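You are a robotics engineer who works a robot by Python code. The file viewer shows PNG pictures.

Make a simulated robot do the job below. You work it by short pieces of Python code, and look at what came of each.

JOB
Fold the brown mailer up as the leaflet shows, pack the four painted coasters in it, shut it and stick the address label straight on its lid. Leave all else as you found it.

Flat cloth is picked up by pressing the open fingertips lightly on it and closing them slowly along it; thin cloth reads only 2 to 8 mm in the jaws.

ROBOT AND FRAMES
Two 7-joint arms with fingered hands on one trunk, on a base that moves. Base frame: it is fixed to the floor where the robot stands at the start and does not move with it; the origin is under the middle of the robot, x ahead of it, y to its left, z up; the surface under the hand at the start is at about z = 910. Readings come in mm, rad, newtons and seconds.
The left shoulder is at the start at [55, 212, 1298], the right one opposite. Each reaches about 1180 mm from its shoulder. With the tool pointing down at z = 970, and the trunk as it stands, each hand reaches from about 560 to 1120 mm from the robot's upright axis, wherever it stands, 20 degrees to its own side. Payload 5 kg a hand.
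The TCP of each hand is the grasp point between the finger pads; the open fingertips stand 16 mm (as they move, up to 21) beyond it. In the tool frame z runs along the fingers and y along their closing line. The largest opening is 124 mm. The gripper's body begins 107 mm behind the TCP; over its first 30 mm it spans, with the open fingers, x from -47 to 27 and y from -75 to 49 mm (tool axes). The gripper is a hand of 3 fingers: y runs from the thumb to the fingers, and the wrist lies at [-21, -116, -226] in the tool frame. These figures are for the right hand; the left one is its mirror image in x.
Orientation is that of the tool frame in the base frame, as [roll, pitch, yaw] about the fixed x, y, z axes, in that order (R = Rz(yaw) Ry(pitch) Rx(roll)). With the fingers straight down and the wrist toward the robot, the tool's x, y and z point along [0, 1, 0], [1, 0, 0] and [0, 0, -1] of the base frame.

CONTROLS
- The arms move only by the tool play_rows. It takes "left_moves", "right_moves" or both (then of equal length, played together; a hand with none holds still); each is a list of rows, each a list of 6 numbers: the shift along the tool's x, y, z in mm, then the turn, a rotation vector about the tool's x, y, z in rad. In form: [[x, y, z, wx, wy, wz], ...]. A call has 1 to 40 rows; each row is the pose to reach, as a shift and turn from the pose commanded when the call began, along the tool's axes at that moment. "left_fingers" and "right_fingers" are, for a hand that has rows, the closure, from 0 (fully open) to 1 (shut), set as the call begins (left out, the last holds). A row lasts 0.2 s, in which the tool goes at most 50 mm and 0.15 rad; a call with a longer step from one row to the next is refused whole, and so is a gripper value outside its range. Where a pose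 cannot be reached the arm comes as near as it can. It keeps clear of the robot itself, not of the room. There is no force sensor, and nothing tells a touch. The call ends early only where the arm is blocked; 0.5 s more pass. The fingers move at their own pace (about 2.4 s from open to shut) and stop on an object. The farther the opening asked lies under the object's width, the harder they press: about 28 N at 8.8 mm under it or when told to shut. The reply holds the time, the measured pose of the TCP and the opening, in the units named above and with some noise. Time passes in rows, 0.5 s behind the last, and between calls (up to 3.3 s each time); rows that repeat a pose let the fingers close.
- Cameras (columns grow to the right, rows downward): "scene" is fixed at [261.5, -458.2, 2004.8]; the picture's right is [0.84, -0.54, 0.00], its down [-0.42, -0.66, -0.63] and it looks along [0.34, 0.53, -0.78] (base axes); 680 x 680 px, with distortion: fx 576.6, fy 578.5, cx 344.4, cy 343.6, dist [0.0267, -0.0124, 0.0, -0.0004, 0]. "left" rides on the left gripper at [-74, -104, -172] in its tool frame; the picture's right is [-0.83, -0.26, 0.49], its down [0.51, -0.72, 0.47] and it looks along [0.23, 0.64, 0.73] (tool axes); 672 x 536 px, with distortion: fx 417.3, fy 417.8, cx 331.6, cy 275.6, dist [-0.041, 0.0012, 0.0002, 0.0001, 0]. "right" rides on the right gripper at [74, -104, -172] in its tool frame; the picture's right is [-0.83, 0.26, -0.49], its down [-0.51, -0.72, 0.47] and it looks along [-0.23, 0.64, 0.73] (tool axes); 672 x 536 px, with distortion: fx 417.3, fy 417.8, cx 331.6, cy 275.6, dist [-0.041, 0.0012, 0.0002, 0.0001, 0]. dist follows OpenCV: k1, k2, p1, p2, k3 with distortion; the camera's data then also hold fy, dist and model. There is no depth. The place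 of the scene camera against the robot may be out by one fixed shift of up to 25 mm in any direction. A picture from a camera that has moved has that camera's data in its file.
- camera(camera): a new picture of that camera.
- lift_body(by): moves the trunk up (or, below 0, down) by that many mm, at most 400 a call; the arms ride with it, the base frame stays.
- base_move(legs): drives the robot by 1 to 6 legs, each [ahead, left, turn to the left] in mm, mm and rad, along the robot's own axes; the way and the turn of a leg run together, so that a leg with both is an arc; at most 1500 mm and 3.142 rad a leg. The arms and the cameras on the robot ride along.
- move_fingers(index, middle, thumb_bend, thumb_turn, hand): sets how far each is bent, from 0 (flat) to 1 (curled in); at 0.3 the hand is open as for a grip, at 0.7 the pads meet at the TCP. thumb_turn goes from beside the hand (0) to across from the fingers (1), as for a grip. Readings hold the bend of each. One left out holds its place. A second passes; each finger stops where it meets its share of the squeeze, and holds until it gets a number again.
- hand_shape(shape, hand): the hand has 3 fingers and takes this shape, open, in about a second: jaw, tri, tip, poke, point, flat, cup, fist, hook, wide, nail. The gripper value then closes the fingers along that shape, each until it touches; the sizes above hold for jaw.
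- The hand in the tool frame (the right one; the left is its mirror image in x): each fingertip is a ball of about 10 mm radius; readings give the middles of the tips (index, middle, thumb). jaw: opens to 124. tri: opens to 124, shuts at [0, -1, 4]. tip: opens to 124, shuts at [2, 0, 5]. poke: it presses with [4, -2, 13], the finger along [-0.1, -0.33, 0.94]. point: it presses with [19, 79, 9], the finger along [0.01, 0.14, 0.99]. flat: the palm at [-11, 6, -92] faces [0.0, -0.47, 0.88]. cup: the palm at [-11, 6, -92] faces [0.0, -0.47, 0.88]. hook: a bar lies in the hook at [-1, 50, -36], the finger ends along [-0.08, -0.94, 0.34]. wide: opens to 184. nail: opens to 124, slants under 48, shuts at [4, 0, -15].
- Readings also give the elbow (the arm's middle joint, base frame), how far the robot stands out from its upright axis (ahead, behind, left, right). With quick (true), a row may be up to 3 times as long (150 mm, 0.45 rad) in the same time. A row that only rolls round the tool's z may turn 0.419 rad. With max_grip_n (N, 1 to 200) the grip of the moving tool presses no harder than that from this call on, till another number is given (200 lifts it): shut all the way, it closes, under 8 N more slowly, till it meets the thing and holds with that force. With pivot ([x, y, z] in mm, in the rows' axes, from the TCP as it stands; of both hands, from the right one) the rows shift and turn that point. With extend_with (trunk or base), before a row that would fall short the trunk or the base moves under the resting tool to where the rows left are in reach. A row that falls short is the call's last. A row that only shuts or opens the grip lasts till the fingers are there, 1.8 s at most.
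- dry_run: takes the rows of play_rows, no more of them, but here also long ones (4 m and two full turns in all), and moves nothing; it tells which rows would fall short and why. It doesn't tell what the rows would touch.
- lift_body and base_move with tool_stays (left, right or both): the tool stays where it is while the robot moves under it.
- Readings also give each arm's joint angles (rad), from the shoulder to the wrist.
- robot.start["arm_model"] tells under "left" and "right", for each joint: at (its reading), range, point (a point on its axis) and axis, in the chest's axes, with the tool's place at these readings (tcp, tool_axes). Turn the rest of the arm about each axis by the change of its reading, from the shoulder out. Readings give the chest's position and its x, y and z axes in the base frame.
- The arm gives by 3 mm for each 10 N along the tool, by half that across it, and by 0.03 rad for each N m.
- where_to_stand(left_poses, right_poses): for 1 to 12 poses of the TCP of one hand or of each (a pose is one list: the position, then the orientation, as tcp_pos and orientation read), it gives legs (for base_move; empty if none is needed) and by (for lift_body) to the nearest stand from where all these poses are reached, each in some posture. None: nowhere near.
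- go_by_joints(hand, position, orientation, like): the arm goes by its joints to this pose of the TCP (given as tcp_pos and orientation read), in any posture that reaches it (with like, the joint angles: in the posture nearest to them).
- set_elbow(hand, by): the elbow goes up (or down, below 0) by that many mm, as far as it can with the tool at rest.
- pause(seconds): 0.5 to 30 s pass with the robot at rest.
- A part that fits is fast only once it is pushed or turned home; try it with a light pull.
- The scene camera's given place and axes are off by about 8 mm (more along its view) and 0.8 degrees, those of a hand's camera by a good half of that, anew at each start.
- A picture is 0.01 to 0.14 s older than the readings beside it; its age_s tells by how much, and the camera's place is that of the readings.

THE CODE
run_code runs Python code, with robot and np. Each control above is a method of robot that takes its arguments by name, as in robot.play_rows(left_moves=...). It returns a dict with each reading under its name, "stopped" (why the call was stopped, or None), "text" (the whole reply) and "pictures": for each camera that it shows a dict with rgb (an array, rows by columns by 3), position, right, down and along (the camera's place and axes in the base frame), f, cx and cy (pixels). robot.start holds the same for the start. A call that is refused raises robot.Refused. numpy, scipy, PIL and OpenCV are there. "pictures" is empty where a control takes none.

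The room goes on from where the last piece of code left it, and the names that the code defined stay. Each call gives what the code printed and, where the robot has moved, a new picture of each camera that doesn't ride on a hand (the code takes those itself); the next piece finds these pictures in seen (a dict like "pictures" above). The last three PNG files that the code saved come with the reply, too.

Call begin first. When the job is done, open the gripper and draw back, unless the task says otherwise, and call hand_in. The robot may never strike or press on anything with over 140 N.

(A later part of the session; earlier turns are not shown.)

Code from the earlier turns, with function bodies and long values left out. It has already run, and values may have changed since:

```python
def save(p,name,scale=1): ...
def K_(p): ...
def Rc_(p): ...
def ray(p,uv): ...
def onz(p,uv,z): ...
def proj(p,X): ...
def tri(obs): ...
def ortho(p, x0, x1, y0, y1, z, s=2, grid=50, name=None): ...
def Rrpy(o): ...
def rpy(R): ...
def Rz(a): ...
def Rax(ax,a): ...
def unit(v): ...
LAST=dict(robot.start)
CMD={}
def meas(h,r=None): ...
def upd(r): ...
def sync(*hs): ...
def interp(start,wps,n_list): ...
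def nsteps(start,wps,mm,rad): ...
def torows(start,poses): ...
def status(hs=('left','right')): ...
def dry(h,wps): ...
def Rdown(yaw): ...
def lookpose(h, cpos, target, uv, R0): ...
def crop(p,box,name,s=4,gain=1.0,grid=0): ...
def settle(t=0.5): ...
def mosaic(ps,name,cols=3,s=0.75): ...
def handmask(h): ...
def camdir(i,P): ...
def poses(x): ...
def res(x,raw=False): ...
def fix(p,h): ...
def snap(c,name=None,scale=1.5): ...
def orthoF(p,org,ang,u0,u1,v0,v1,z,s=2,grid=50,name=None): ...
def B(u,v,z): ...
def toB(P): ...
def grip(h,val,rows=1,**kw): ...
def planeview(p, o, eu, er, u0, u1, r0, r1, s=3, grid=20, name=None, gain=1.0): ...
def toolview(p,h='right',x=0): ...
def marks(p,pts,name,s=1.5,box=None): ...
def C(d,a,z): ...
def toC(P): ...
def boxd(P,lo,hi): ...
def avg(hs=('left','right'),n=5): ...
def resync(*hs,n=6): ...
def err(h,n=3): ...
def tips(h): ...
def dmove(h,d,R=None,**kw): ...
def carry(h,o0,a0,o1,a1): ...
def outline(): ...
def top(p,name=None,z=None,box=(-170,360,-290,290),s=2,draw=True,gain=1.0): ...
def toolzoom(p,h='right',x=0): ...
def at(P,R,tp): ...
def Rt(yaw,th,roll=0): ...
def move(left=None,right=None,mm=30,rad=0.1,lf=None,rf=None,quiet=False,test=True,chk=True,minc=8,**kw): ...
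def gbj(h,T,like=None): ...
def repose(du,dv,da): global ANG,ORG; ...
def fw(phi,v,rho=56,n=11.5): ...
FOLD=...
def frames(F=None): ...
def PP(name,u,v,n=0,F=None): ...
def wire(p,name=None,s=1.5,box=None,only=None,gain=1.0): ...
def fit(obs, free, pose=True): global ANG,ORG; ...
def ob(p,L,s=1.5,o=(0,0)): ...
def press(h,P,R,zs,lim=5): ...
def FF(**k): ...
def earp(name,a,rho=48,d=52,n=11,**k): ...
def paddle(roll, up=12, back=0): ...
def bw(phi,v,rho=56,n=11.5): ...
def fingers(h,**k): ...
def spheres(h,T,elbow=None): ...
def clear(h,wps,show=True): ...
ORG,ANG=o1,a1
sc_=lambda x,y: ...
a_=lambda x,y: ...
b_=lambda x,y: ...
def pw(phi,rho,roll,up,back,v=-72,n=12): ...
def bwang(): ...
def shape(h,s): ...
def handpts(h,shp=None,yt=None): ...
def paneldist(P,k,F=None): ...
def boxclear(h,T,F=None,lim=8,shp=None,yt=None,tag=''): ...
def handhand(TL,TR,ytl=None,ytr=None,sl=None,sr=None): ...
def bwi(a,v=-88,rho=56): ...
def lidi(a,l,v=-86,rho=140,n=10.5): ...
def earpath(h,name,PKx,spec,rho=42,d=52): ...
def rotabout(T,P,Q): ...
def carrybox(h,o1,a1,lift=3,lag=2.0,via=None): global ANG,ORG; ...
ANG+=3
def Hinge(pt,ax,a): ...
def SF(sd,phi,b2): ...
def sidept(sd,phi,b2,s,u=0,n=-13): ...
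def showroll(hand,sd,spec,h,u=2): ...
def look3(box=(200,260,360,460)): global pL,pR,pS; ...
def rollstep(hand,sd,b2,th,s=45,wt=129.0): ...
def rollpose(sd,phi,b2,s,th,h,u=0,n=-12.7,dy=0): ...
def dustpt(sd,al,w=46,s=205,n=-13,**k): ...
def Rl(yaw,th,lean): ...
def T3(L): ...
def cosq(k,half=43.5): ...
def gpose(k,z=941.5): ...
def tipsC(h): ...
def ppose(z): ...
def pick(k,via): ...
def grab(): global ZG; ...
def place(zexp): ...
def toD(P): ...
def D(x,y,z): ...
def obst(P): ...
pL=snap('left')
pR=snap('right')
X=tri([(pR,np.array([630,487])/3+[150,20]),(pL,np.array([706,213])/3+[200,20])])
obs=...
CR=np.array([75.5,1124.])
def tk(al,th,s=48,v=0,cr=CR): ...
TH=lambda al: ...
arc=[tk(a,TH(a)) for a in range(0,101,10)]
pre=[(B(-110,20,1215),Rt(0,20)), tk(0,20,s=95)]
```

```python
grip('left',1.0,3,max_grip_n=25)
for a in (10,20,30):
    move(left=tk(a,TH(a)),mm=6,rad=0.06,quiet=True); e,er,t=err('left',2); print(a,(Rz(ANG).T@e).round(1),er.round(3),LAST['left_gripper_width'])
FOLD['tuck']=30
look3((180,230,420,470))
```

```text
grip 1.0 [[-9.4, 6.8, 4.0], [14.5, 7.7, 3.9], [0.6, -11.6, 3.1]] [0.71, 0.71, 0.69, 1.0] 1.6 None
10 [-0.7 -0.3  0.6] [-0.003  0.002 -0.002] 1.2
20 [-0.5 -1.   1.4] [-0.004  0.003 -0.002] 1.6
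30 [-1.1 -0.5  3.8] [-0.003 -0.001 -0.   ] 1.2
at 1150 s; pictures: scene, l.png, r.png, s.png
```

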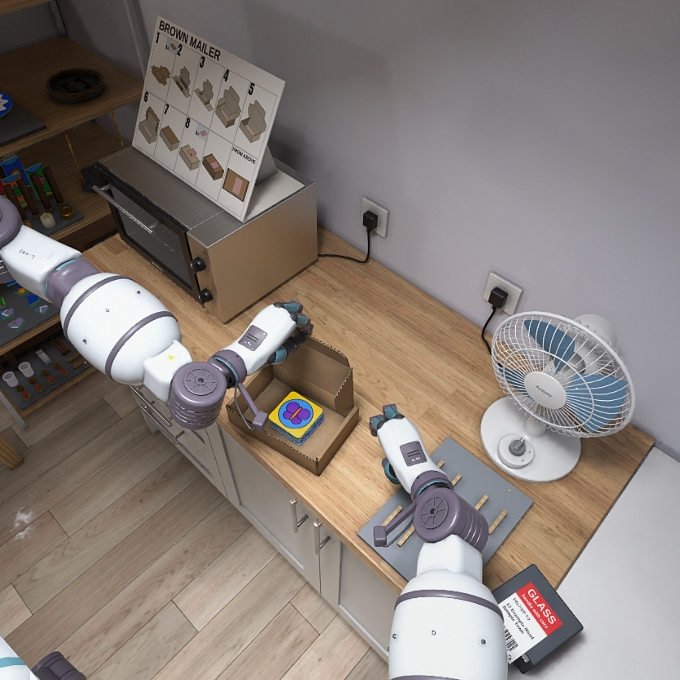

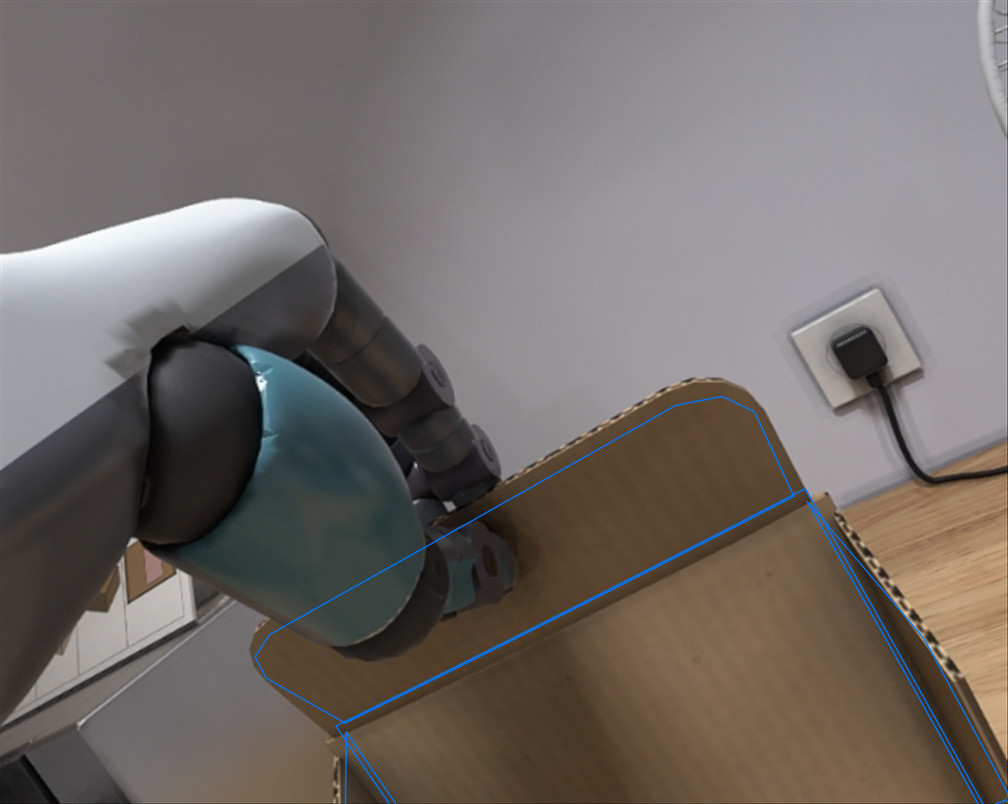

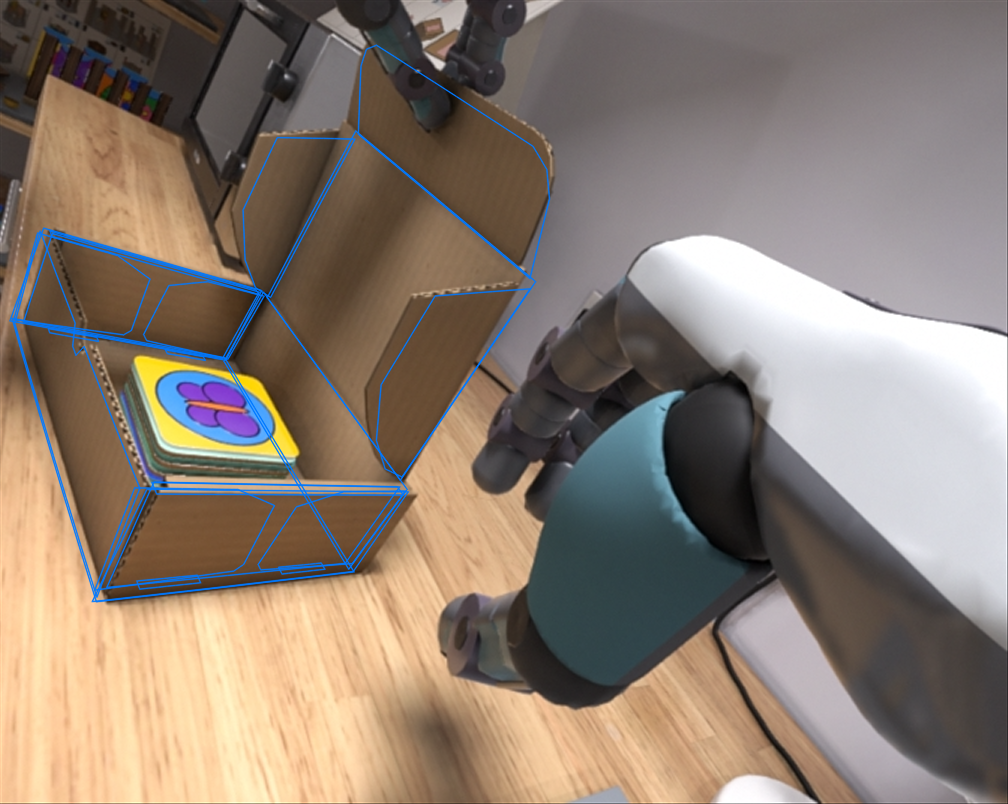

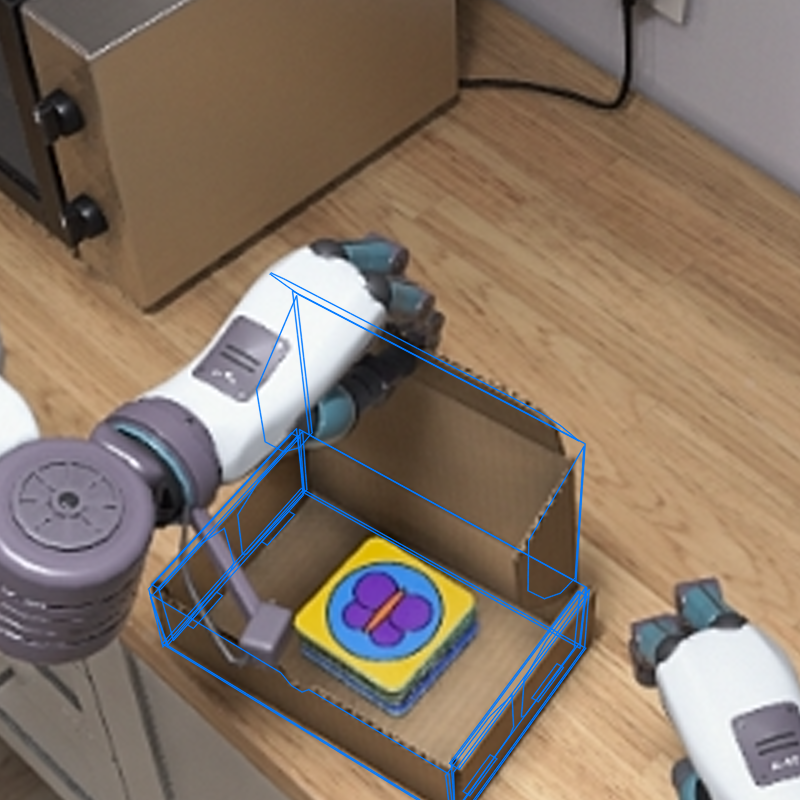

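```python
obs=ob(pL,[((826,494),'lid',287,-104),((328,742),'lid',287,104),((712,378),'tuck',348,-80)])+ob(pR,[((530,270),'lid',287,-104),((345,122),'lid',287,104),((104,600),'base',-74,-115.5),((12,320),'base',-74,115.5),((366,570),'base',76,-115.5)])
o0,a0=ORG.copy(),ANG
fit(obs,['lid','tuck'],pose=False)
wire(pR,'a.png',3,(190,0,420,230),only=['lid','tuck','back'])
wire(pL,'b.png',2.5,(200,220,600,536),only=['lid','tuck','back'])
```

```text
ORG [525.069 144.966   0.   ] C [544.607  10.783   0.   ] ANG 24.77 {'lid': np.float64(7.2), 'tuck': np.float64(20.4)} res [ -7.7   0.6  -4.2  -0.  -25.   16.3  -4.1   1.7  -1.4  -0.7  -5.4   0.8  -0.3  -1.4  -6.7   0.7]
at 1150 s; pictures: a.png, b.png
```

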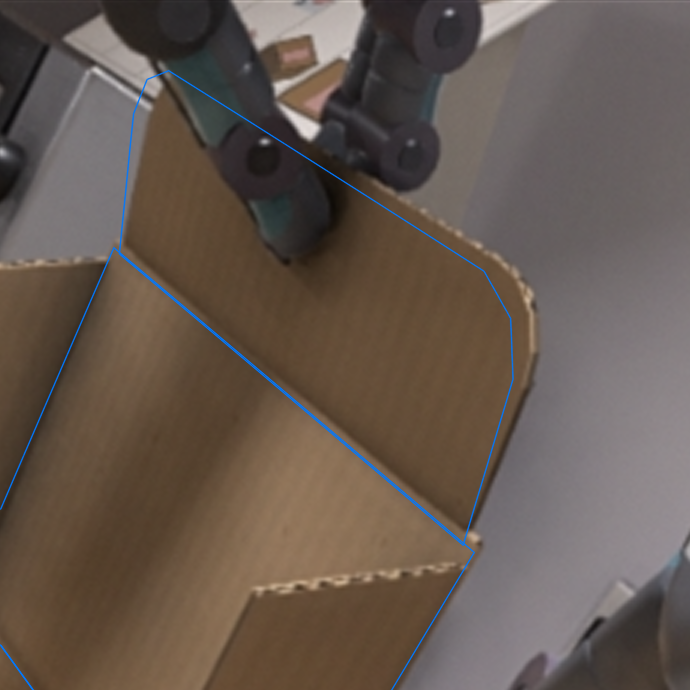

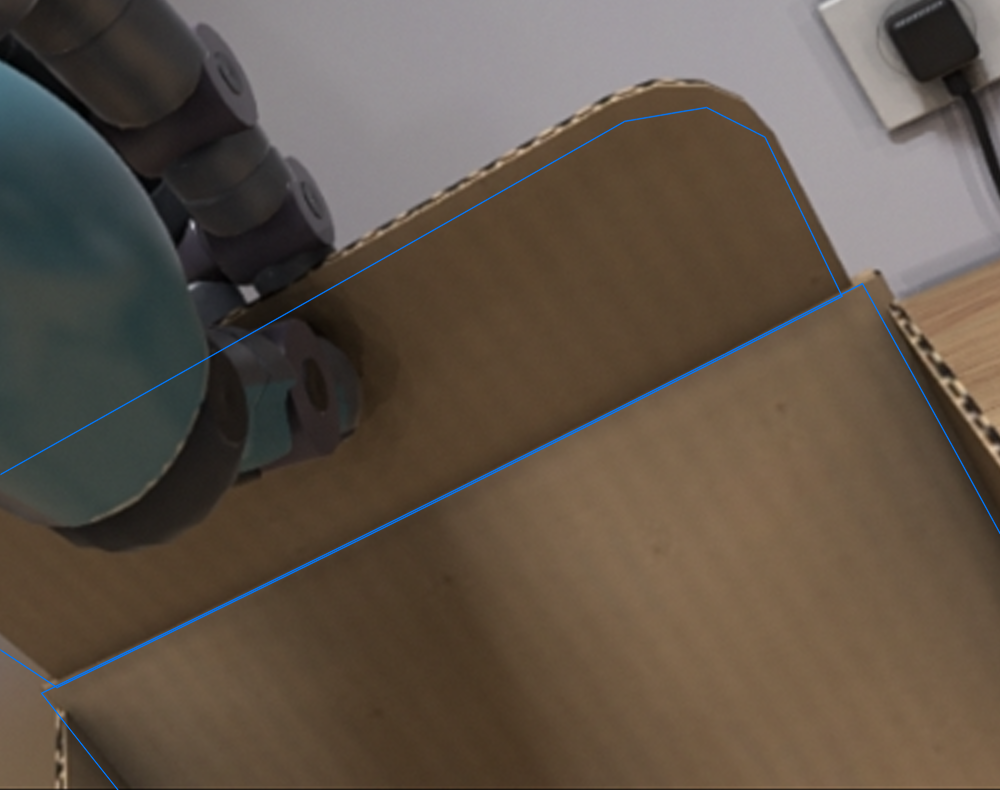

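```python
repose(3,0,0)
CR=np.array([73.5,1124.])
def tk(al,th,s=48,v=0,cr=None):
    cr=CR if cr is None else cr
    a=np.radians(al); return at(B(cr[0]-s*np.sin(a),v,cr[1]+s*np.cos(a)),Rt(0,th),(0,0,4.5))
for a in (40,50,60):
    move(left=tk(a,TH(a)),mm=6,rad=0.06,quiet=True); e,er,t=err('left',2); print(a,(Rz(ANG).T@e).round(1),er.round(3),LAST['left_gripper_width'])
FOLD['tuck']=55; FOLD['lid']=4
look3((180,230,420,470))
```

```text
ORG [527.793 146.223   0.   ] [547.557  11.328   0.   ] ANG 24.766166654286515
40 [-2.9 -0.7  6.1] [ 0.003  0.001 -0.008] 1.1
50 [-2.3 -0.2  6.7] [ 0.    -0.006 -0.007] 1.2
60 [-0.8 -0.5  5.1] [ 0.003 -0.009 -0.007] 1.4
at 1155 s; pictures: scene, l.png, r.png, s.png
```

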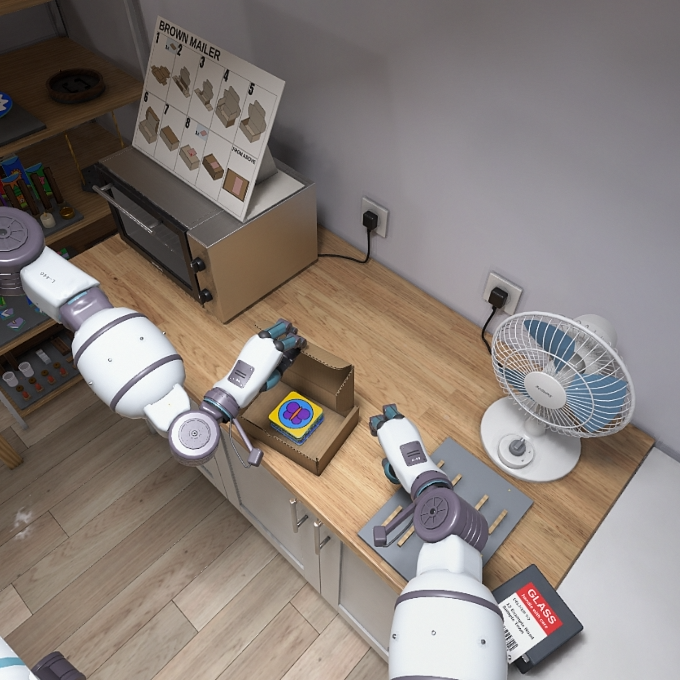

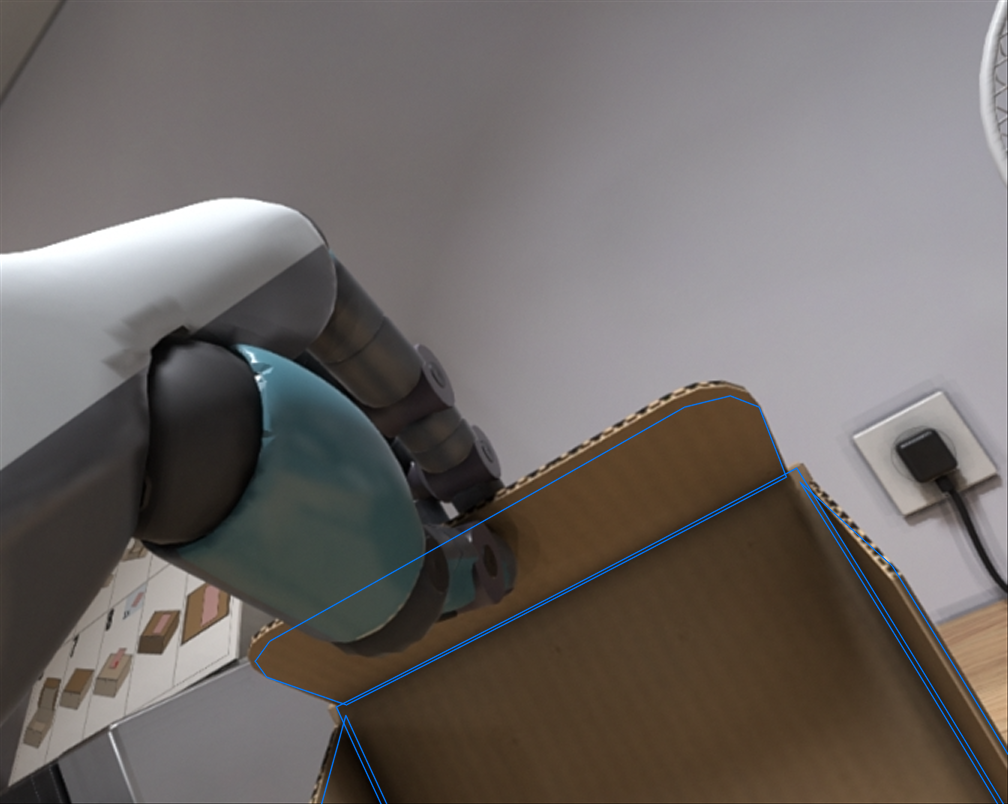

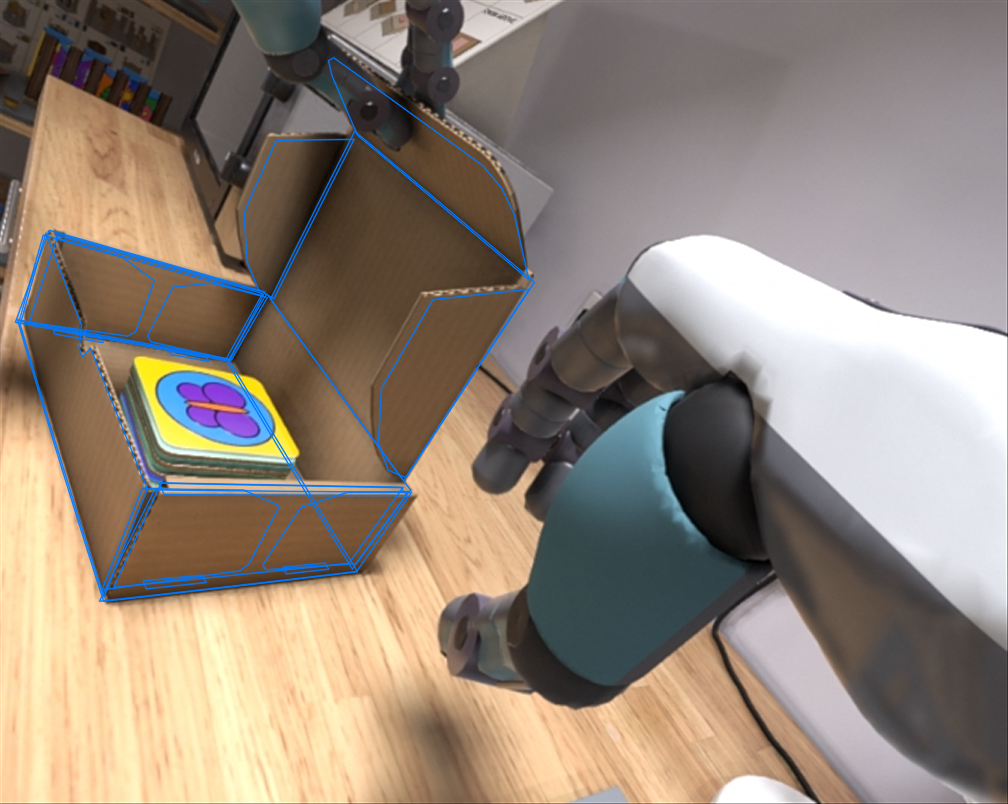

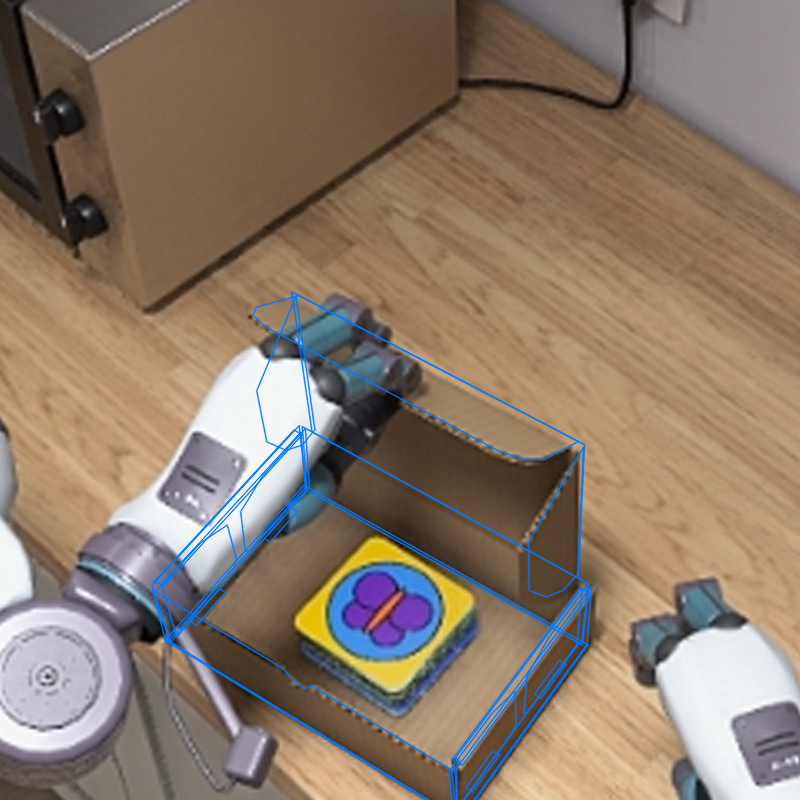

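```python
for a in (70,80,88,95):
    move(left=tk(a,TH(a)),mm=6,rad=0.06,quiet=True); e,er,t=err('left',2); print(a,(Rz(ANG).T@e).round(1),er.round(3),LAST['left_gripper_width'])
FOLD['tuck']=88; FOLD['lid']=5
look3((180,230,420,470))
```

```text
70 [-2.2 -0.   3.7] [ 0.003 -0.003 -0.005] 0.7
80 [-1.4 -0.4  2.3] [-0.002 -0.004 -0.006] 1.3
88 [-2.2 -0.9  2. ] [ 0.002 -0.007 -0.008] 0.3
95 [-2.  -1.3  2.5] [ 0.004 -0.005 -0.005] 0.3
at 1162 s; pictures: scene, l.png, r.png, s.png
```

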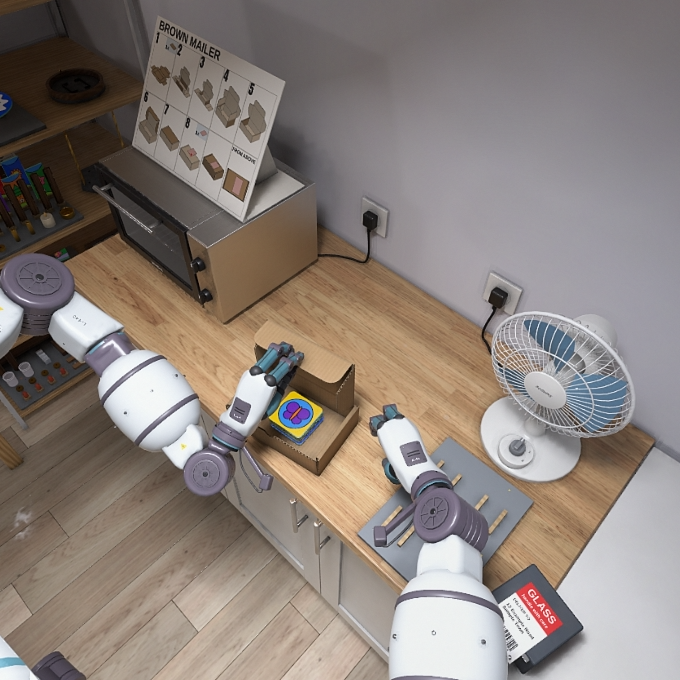

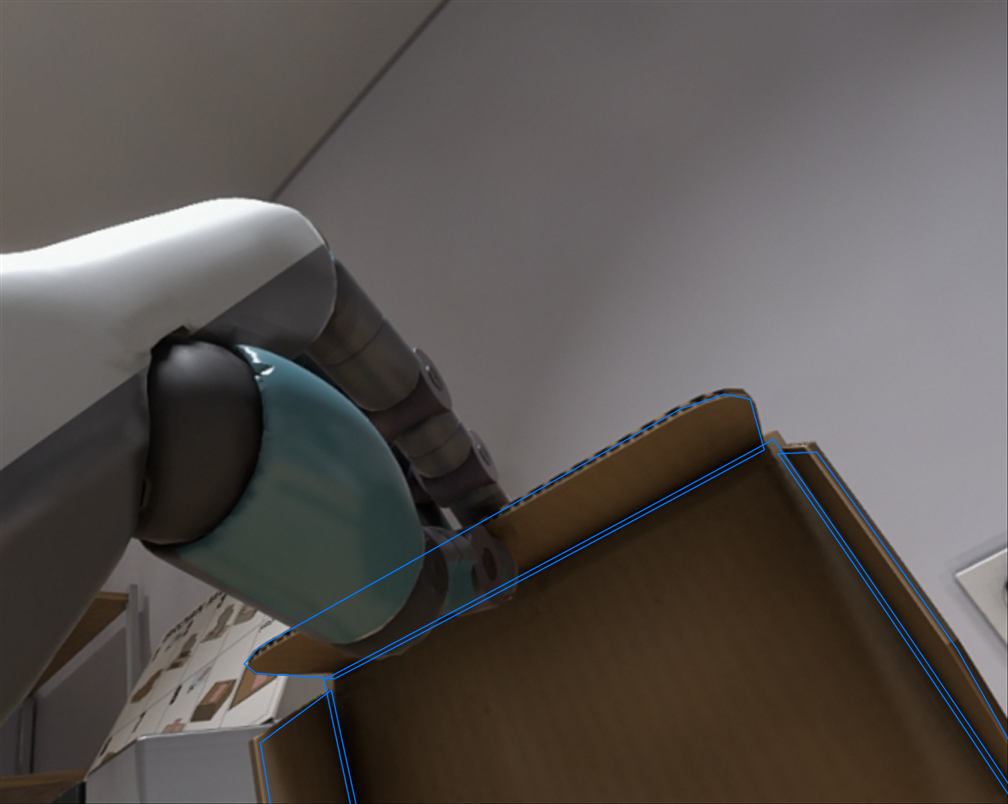

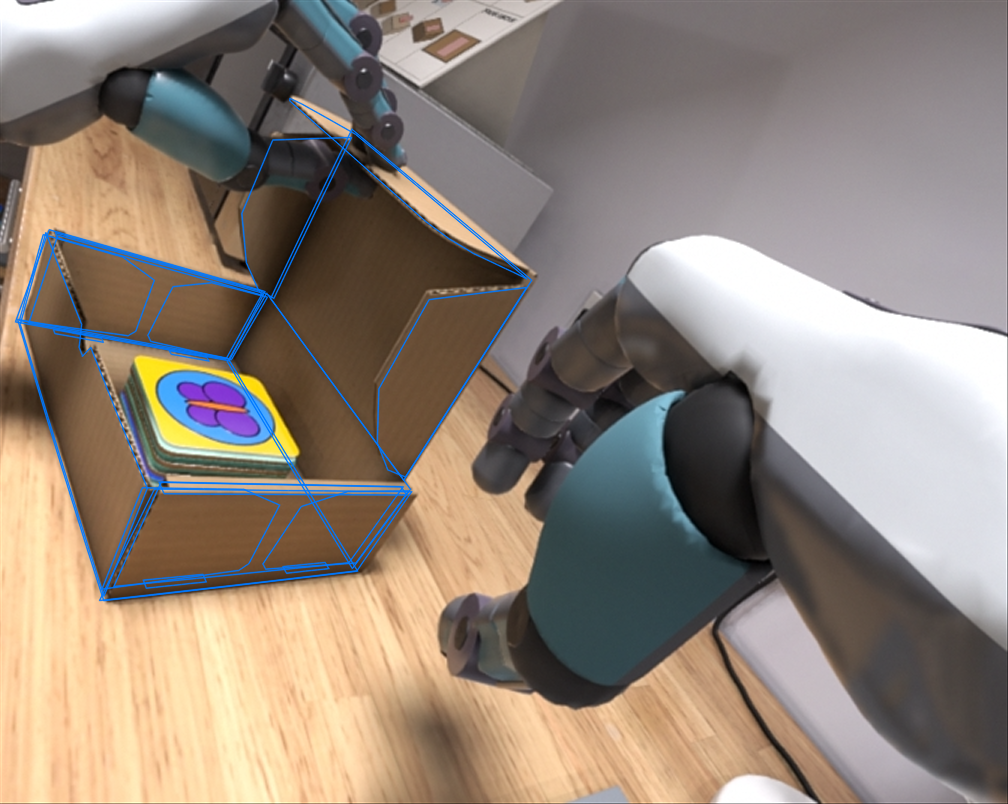

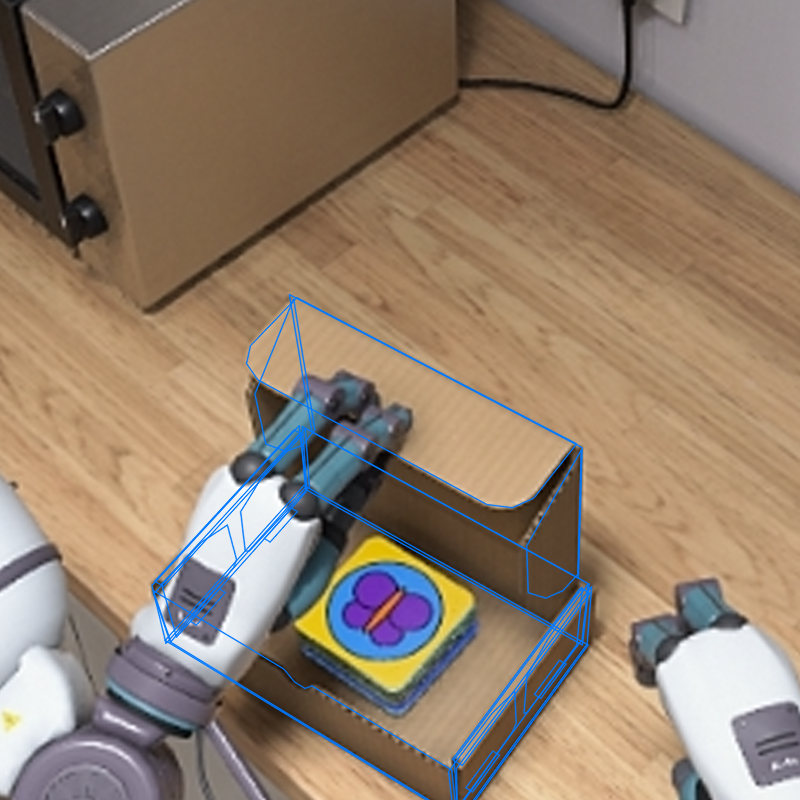

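```python
for a,th in ((101,86),(108,89)):
    move(left=tk(a,th),mm=6,rad=0.06,quiet=True); e,er,t=err('left',2); print(a,(Rz(ANG).T@e).round(1),er.round(3),LAST['left_gripper_width'])
FOLD['tuck']=100; FOLD['lid']=4
look3((180,230,420,470))
```

```text
101 [-1.1 -1.3  3.1] [ 0.004 -0.009 -0.   ] 0.3
108 [-2.1 -1.1  4. ] [ 0.005 -0.009 -0.004] 0.3
at 1166 s; pictures: scene, l.png, r.png, s.png
```

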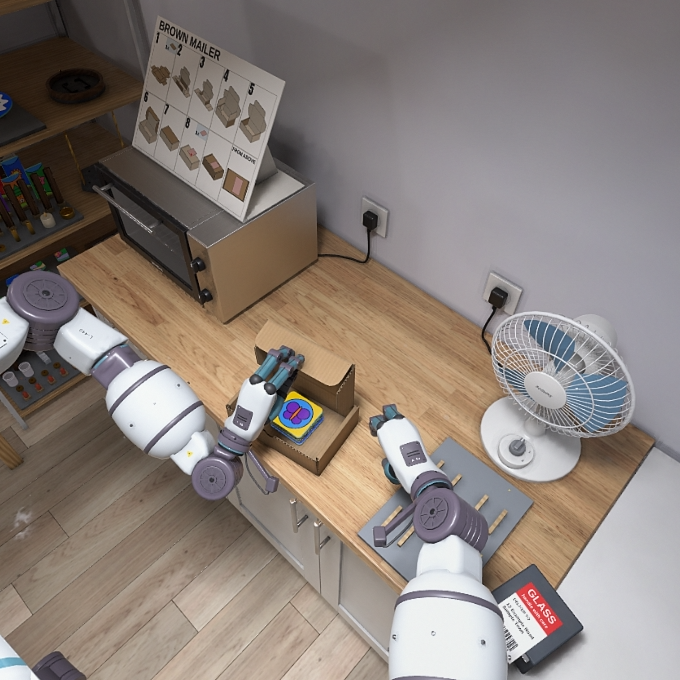

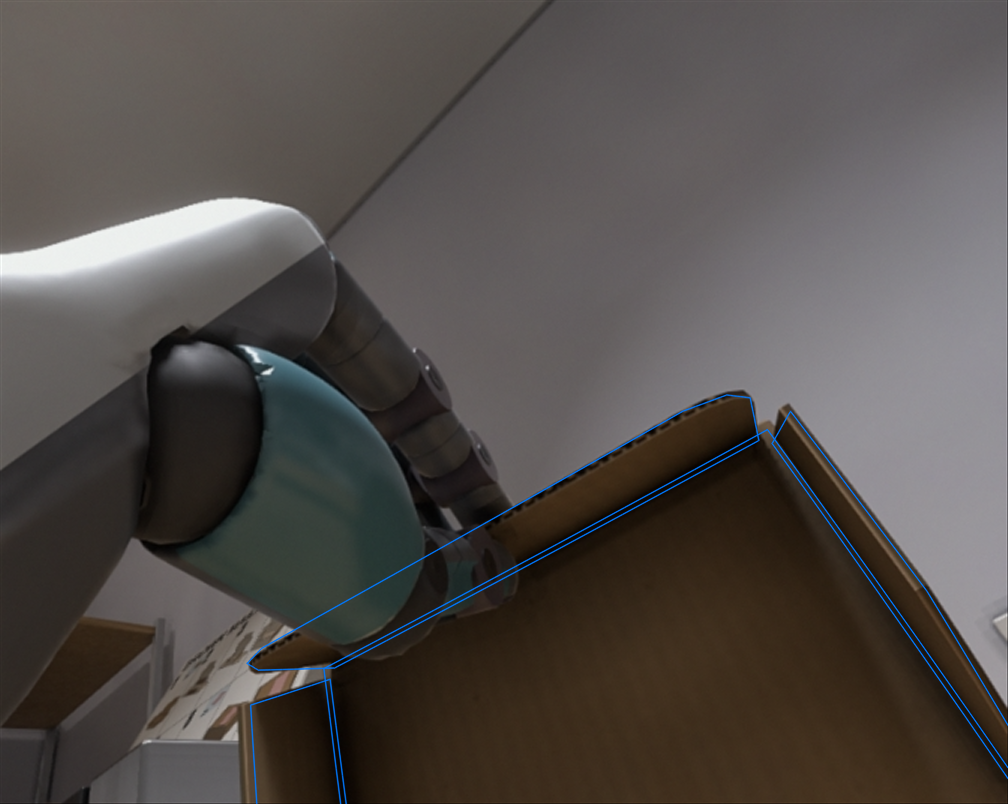

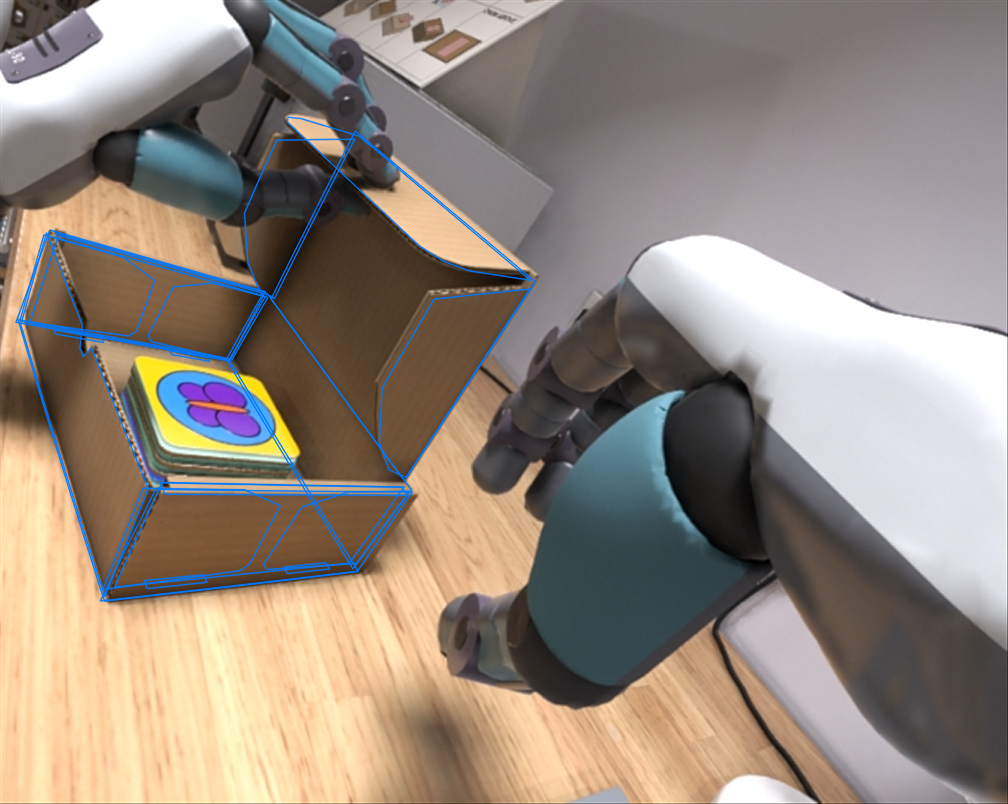

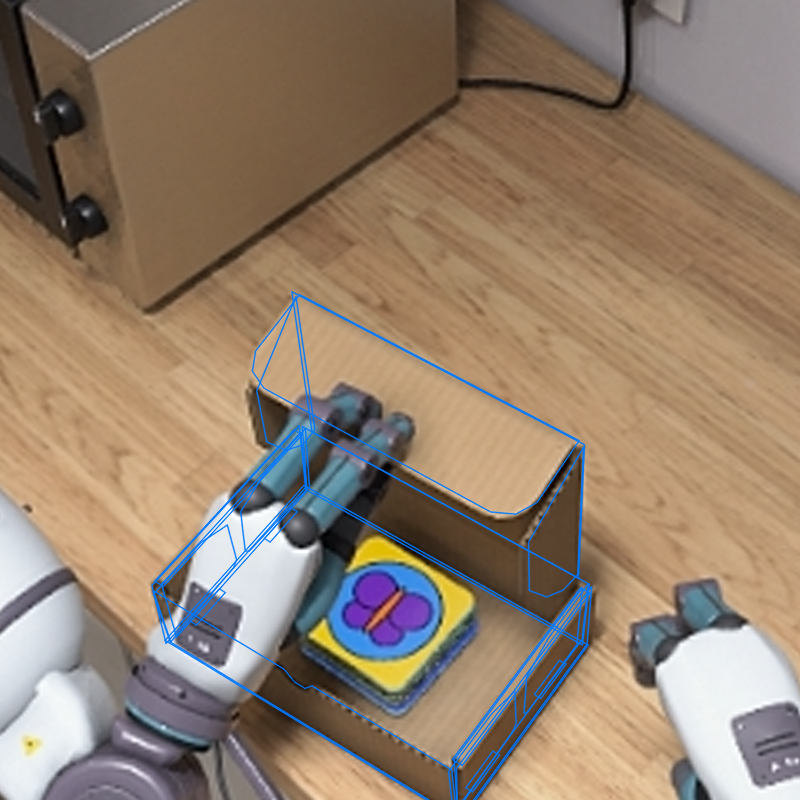

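```python
move(left=[tk(95,84),tk(85,78),tk(77,72)],mm=6,rad=0.06,quiet=True); e,er,t=err('left',2); print((Rz(ANG).T@e).round(1))
grip('left',0.66,3)
move(left=[tk(74,66,s=100),(B(-90,0,1170),Rt(0,35))],mm=15)
FOLD['tuck']=68; FOLD['lid']=3; FOLD['dustL']=96
look3((180,230,420,470))
```

```text
[0.2 1.  1.7]
grip 0.66 [[-9.4, 31.6, 5.4], [16.1, 30.6, 4.6], [0.3, -32.2, 3.3]] [0.56, 0.56, 0.56, 1.0] 42.3 None
 left pos [ 446.5  108.5 1169.9] err [ 0.4 -0.  -0.1] rot [-0.001 -0.    -0.004] w 42.4 elb [167.1, 462.1, 1188.3] q [ 1.7   0.36 -1.36  2.25  0.13 -1.98  1.44]
at 1173 s; pictures: scene, l.png, r.png, s.png
```

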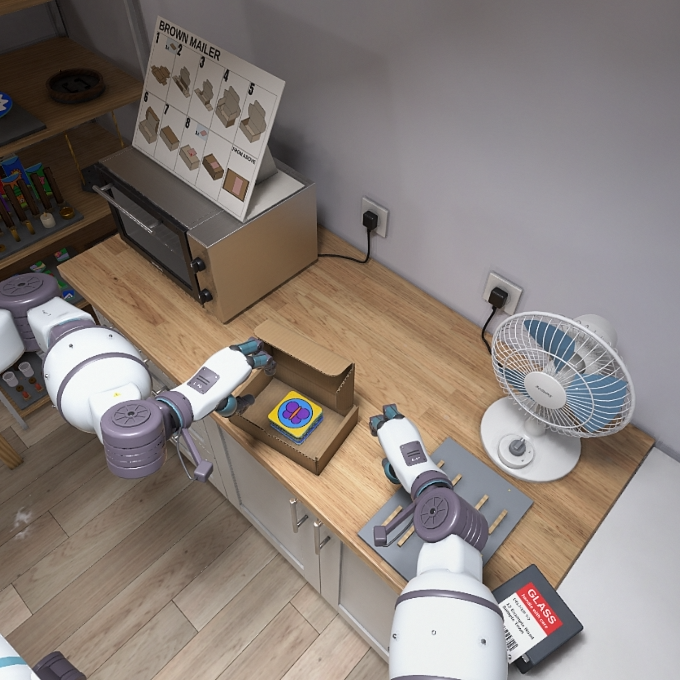

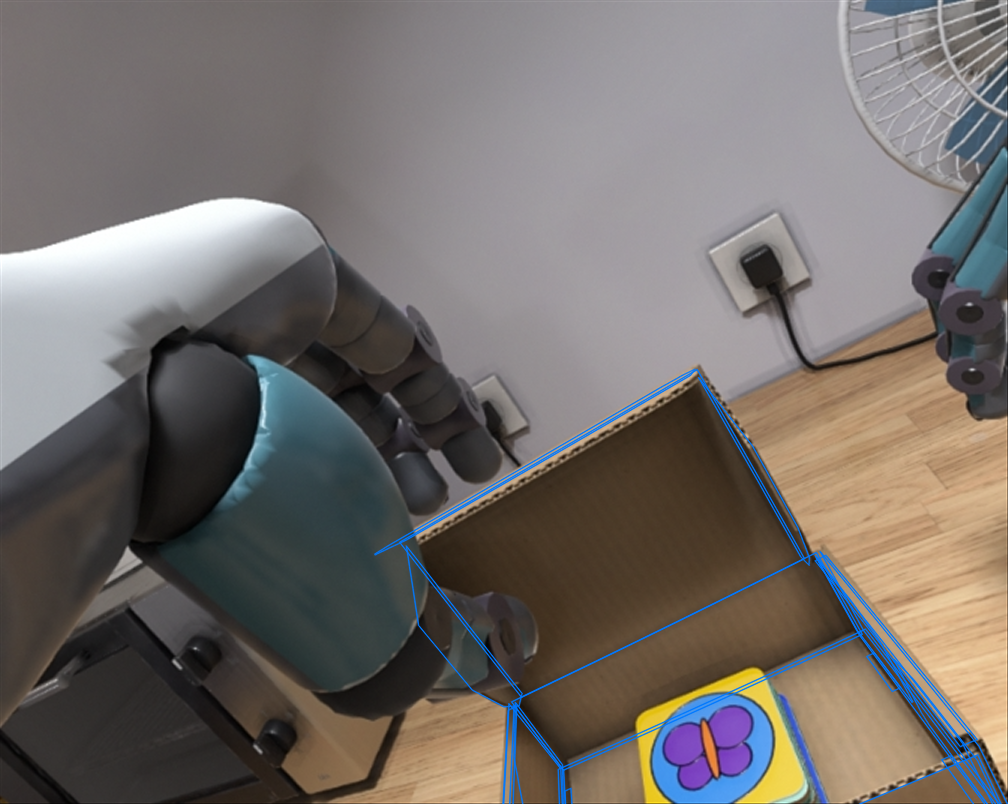

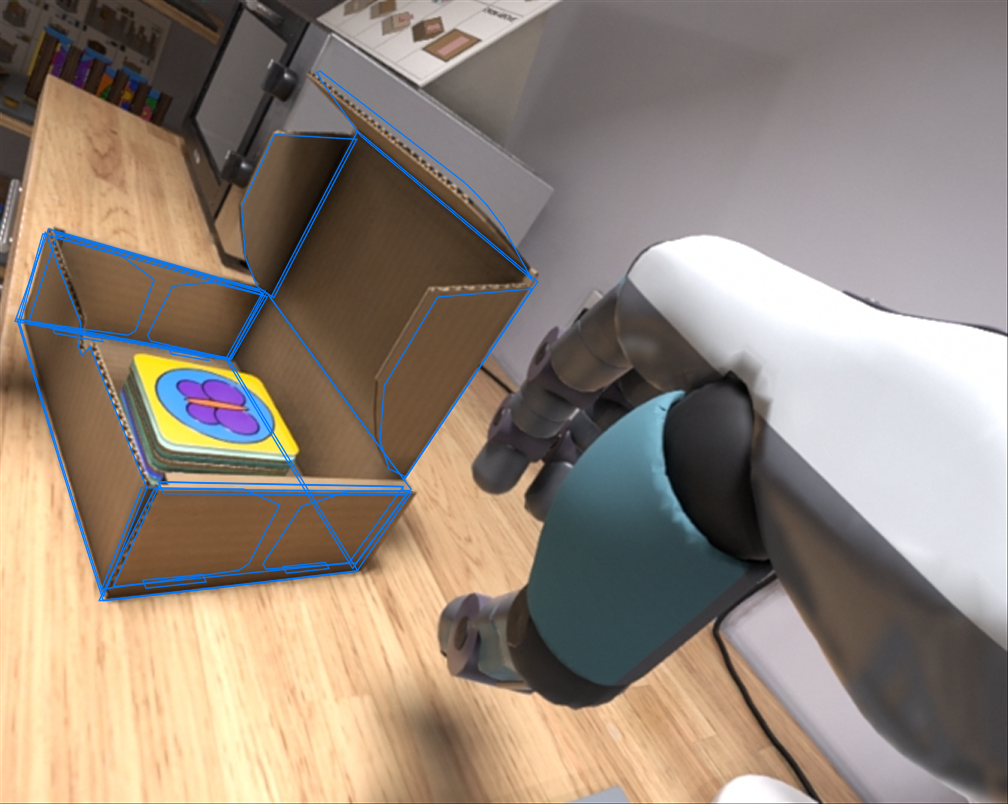

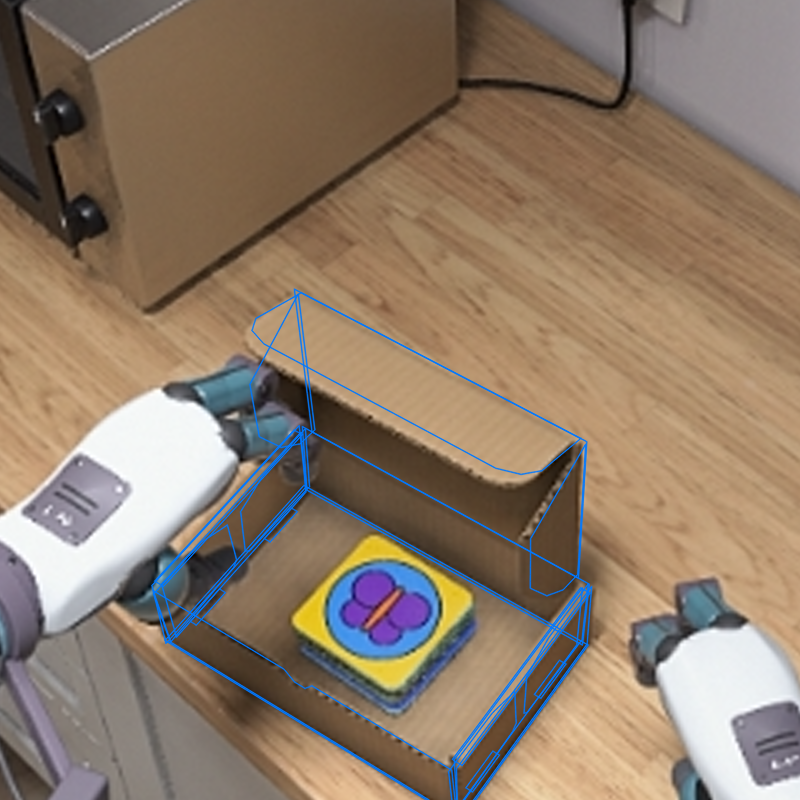

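```python
FOLD['tuck']=73; FOLD['lid']=3
HG=np.array([76.,981.5]); LL=143.5
def d2(a): a=np.radians(a); return np.array([-np.sin(a),np.cos(a)])
def n2(a): a=np.radians(a); return np.array([np.cos(a),np.sin(a)])   # outer normal
TT=np.array([0.3,-32.2,3.3]); FFt=np.array([0.3,31.1,5.0])
def thumbpt(g,al,s,off=0): return HG+LL*d2(g)+s*d2(g+al)+(12.7+off)*n2(g+al)
def thboth(g,al,s,offT=0,offF=0):
    T=thumbpt(g,al,s,offT); span=np.linalg.norm(FFt-TT)
    q=(T-HG)@n2(g); p=(T-HG)@d2(g); dq=12.7+offF-q; dp=-np.sqrt(span**2-dq**2)
    v=dp*d2(g)+dq*n2(g)
    return np.degrees(np.arctan2(v[1],v[0]))+np.degrees(np.arctan2(FFt[2]-TT[2],FFt[1]-TT[1])), LL-(p+dp)
def cl(g,al,s,th=None,offT=0,offF=0,v=0):
    T=thumbpt(g,al,s,offT)
    if th is None: th=thboth(g,al,s,offT,offF)[0]
    return at(B(T[0],v,T[1]),Rt(0,th),TT)
def tipu(g,al): return HG+LL*d2(g)+63*d2(g+al)
for g,al,s in ((20,84,43),(30,84,41),(35,82,40),(45,82,40),(50,82,40),(54,92,40),(58,103,40),(62,103,40),(66,103,39),(69,103,37)):
    print(g,al,np.round(thboth(g,al,s),1),thumbpt(g,al,s).round(1),tipu(g,al).round(1))
P1=[cl(0,73,46,0,offT=30),cl(0,73,46,0),cl(2,84,44,0),cl(10,84,43,0),cl(20,84,42,0),cl(30,84,40,0),cl(40,82,40),cl(50,82,40),cl(54,92,40),cl(58,103,40),cl(62,103,40),cl(69,103,37)]
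pre=[(B(-40,0,1200),Rt(0,10))]
r=dry('left',pre+P1); print(clear('left',pre+P1))
```

```text
20 84 [-9.7 15.7] [ -17.9 1118.3] [ -34.2 1101.1]
30 84 [-3. 19.] [ -38.4 1100.7] [ -53.3 1080.2]
35 82 [-0.5 20. ] [ -47.7 1092.2] [ -62.4 1070.4]
45 82 [ 9.5 20. ] [ -65.1 1069. ] [ -75.8 1045.1]
50 82 [14.5 20. ] [ -72.2 1056.4] [ -80.7 1031.6]
54 92 [22.6 23.2] [ -73.  1039.8] [ -75.3 1013.6]
58 103 [29.  28.8] [ -70.7 1023.9] [-66.2 998. ]
62 103 [33.  28.8] [ -73.3 1013.5] [-67. 988.]
66 103 [35.3 30.2] [ -75. 1004.] [-67.1 978. ]
69 103 [35.1 32.6] [-75.7 998.1] [-66.7 970.5]
15 every row is in reach
left fingertips at the last pose, as now bent (base frame): [[511.0, 128.0, 1033.0], [500.0, 151.0, 1033.0], [459.0, 114.0, 998.0]]
clear left {'oven': (194, 10), 'leaf': (262, 9), 'fan': (282, 13), 'counter': (140, 6), 'mat': (215, 1), 'wall': (355, 5), 'disp': (395, 1), 'other': 162} (162, 13, 13)
{'oven': (194, 10), 'leaf': (262, 9), 'fan': (282, 13), 'counter': (140, 6), 'mat': (215, 1), 'wall': (355, 5), 'disp': (395, 1), 'other': 162}
at 1173 s; pictures: scene
```

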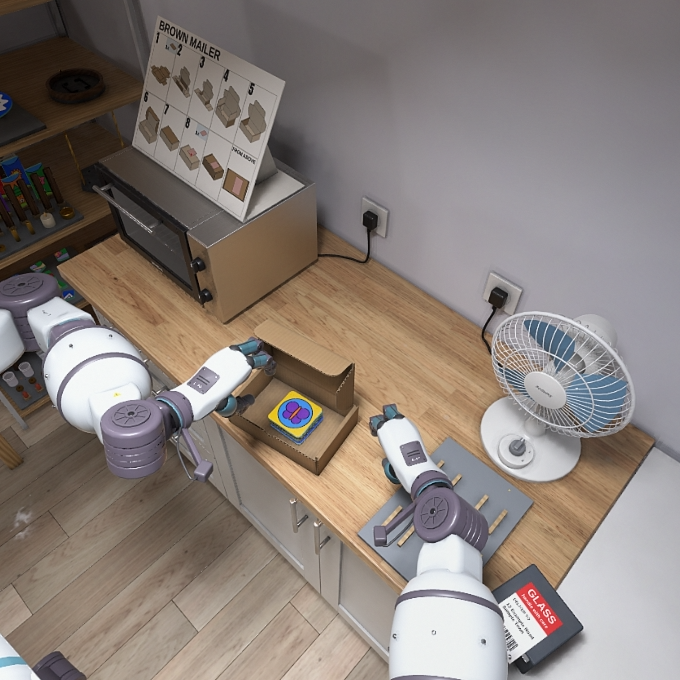

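```python
move(left=pre+[P1[0]],quiet=True)
for T in P1[1:5]:
    move(left=T,mm=6,rad=0.06,quiet=True); e,er,t=err('left',2); print((Rz(ANG).T@e).round(1),er.round(3),t.round(1).tolist())
FOLD['tuck']=82; FOLD['lid']=22.5
look3((180,270,400,490))
```

```text
[ 2.3 -0.2 -0.8] [-0.002 -0.003  0.001] [[-9.4, 31.6, 5.4], [16.1, 30.6, 4.6], [0.3, -32.2, 3.3]]
[-0.8  1.5  0.8] [-0.003 -0.002  0.002] [[-9.4, 31.6, 5.4], [16.1, 30.6, 4.6], [0.0, -32.1, 3.6]]
[-0.4 -0.2  0.4] [-0.002 -0.003  0.003] [[-9.4, 31.6, 5.4], [16.1, 30.6, 4.6], [0.7, -31.7, 3.5]]
[-0.2 -0.9 -0.4] [-0.002 -0.003  0.002] [[-9.4, 31.6, 5.4], [15.0, 30.4, 4.4], [0.1, -31.7, 3.9]]
at 1186 s; pictures: scene, l.png, r.png, s.png
```

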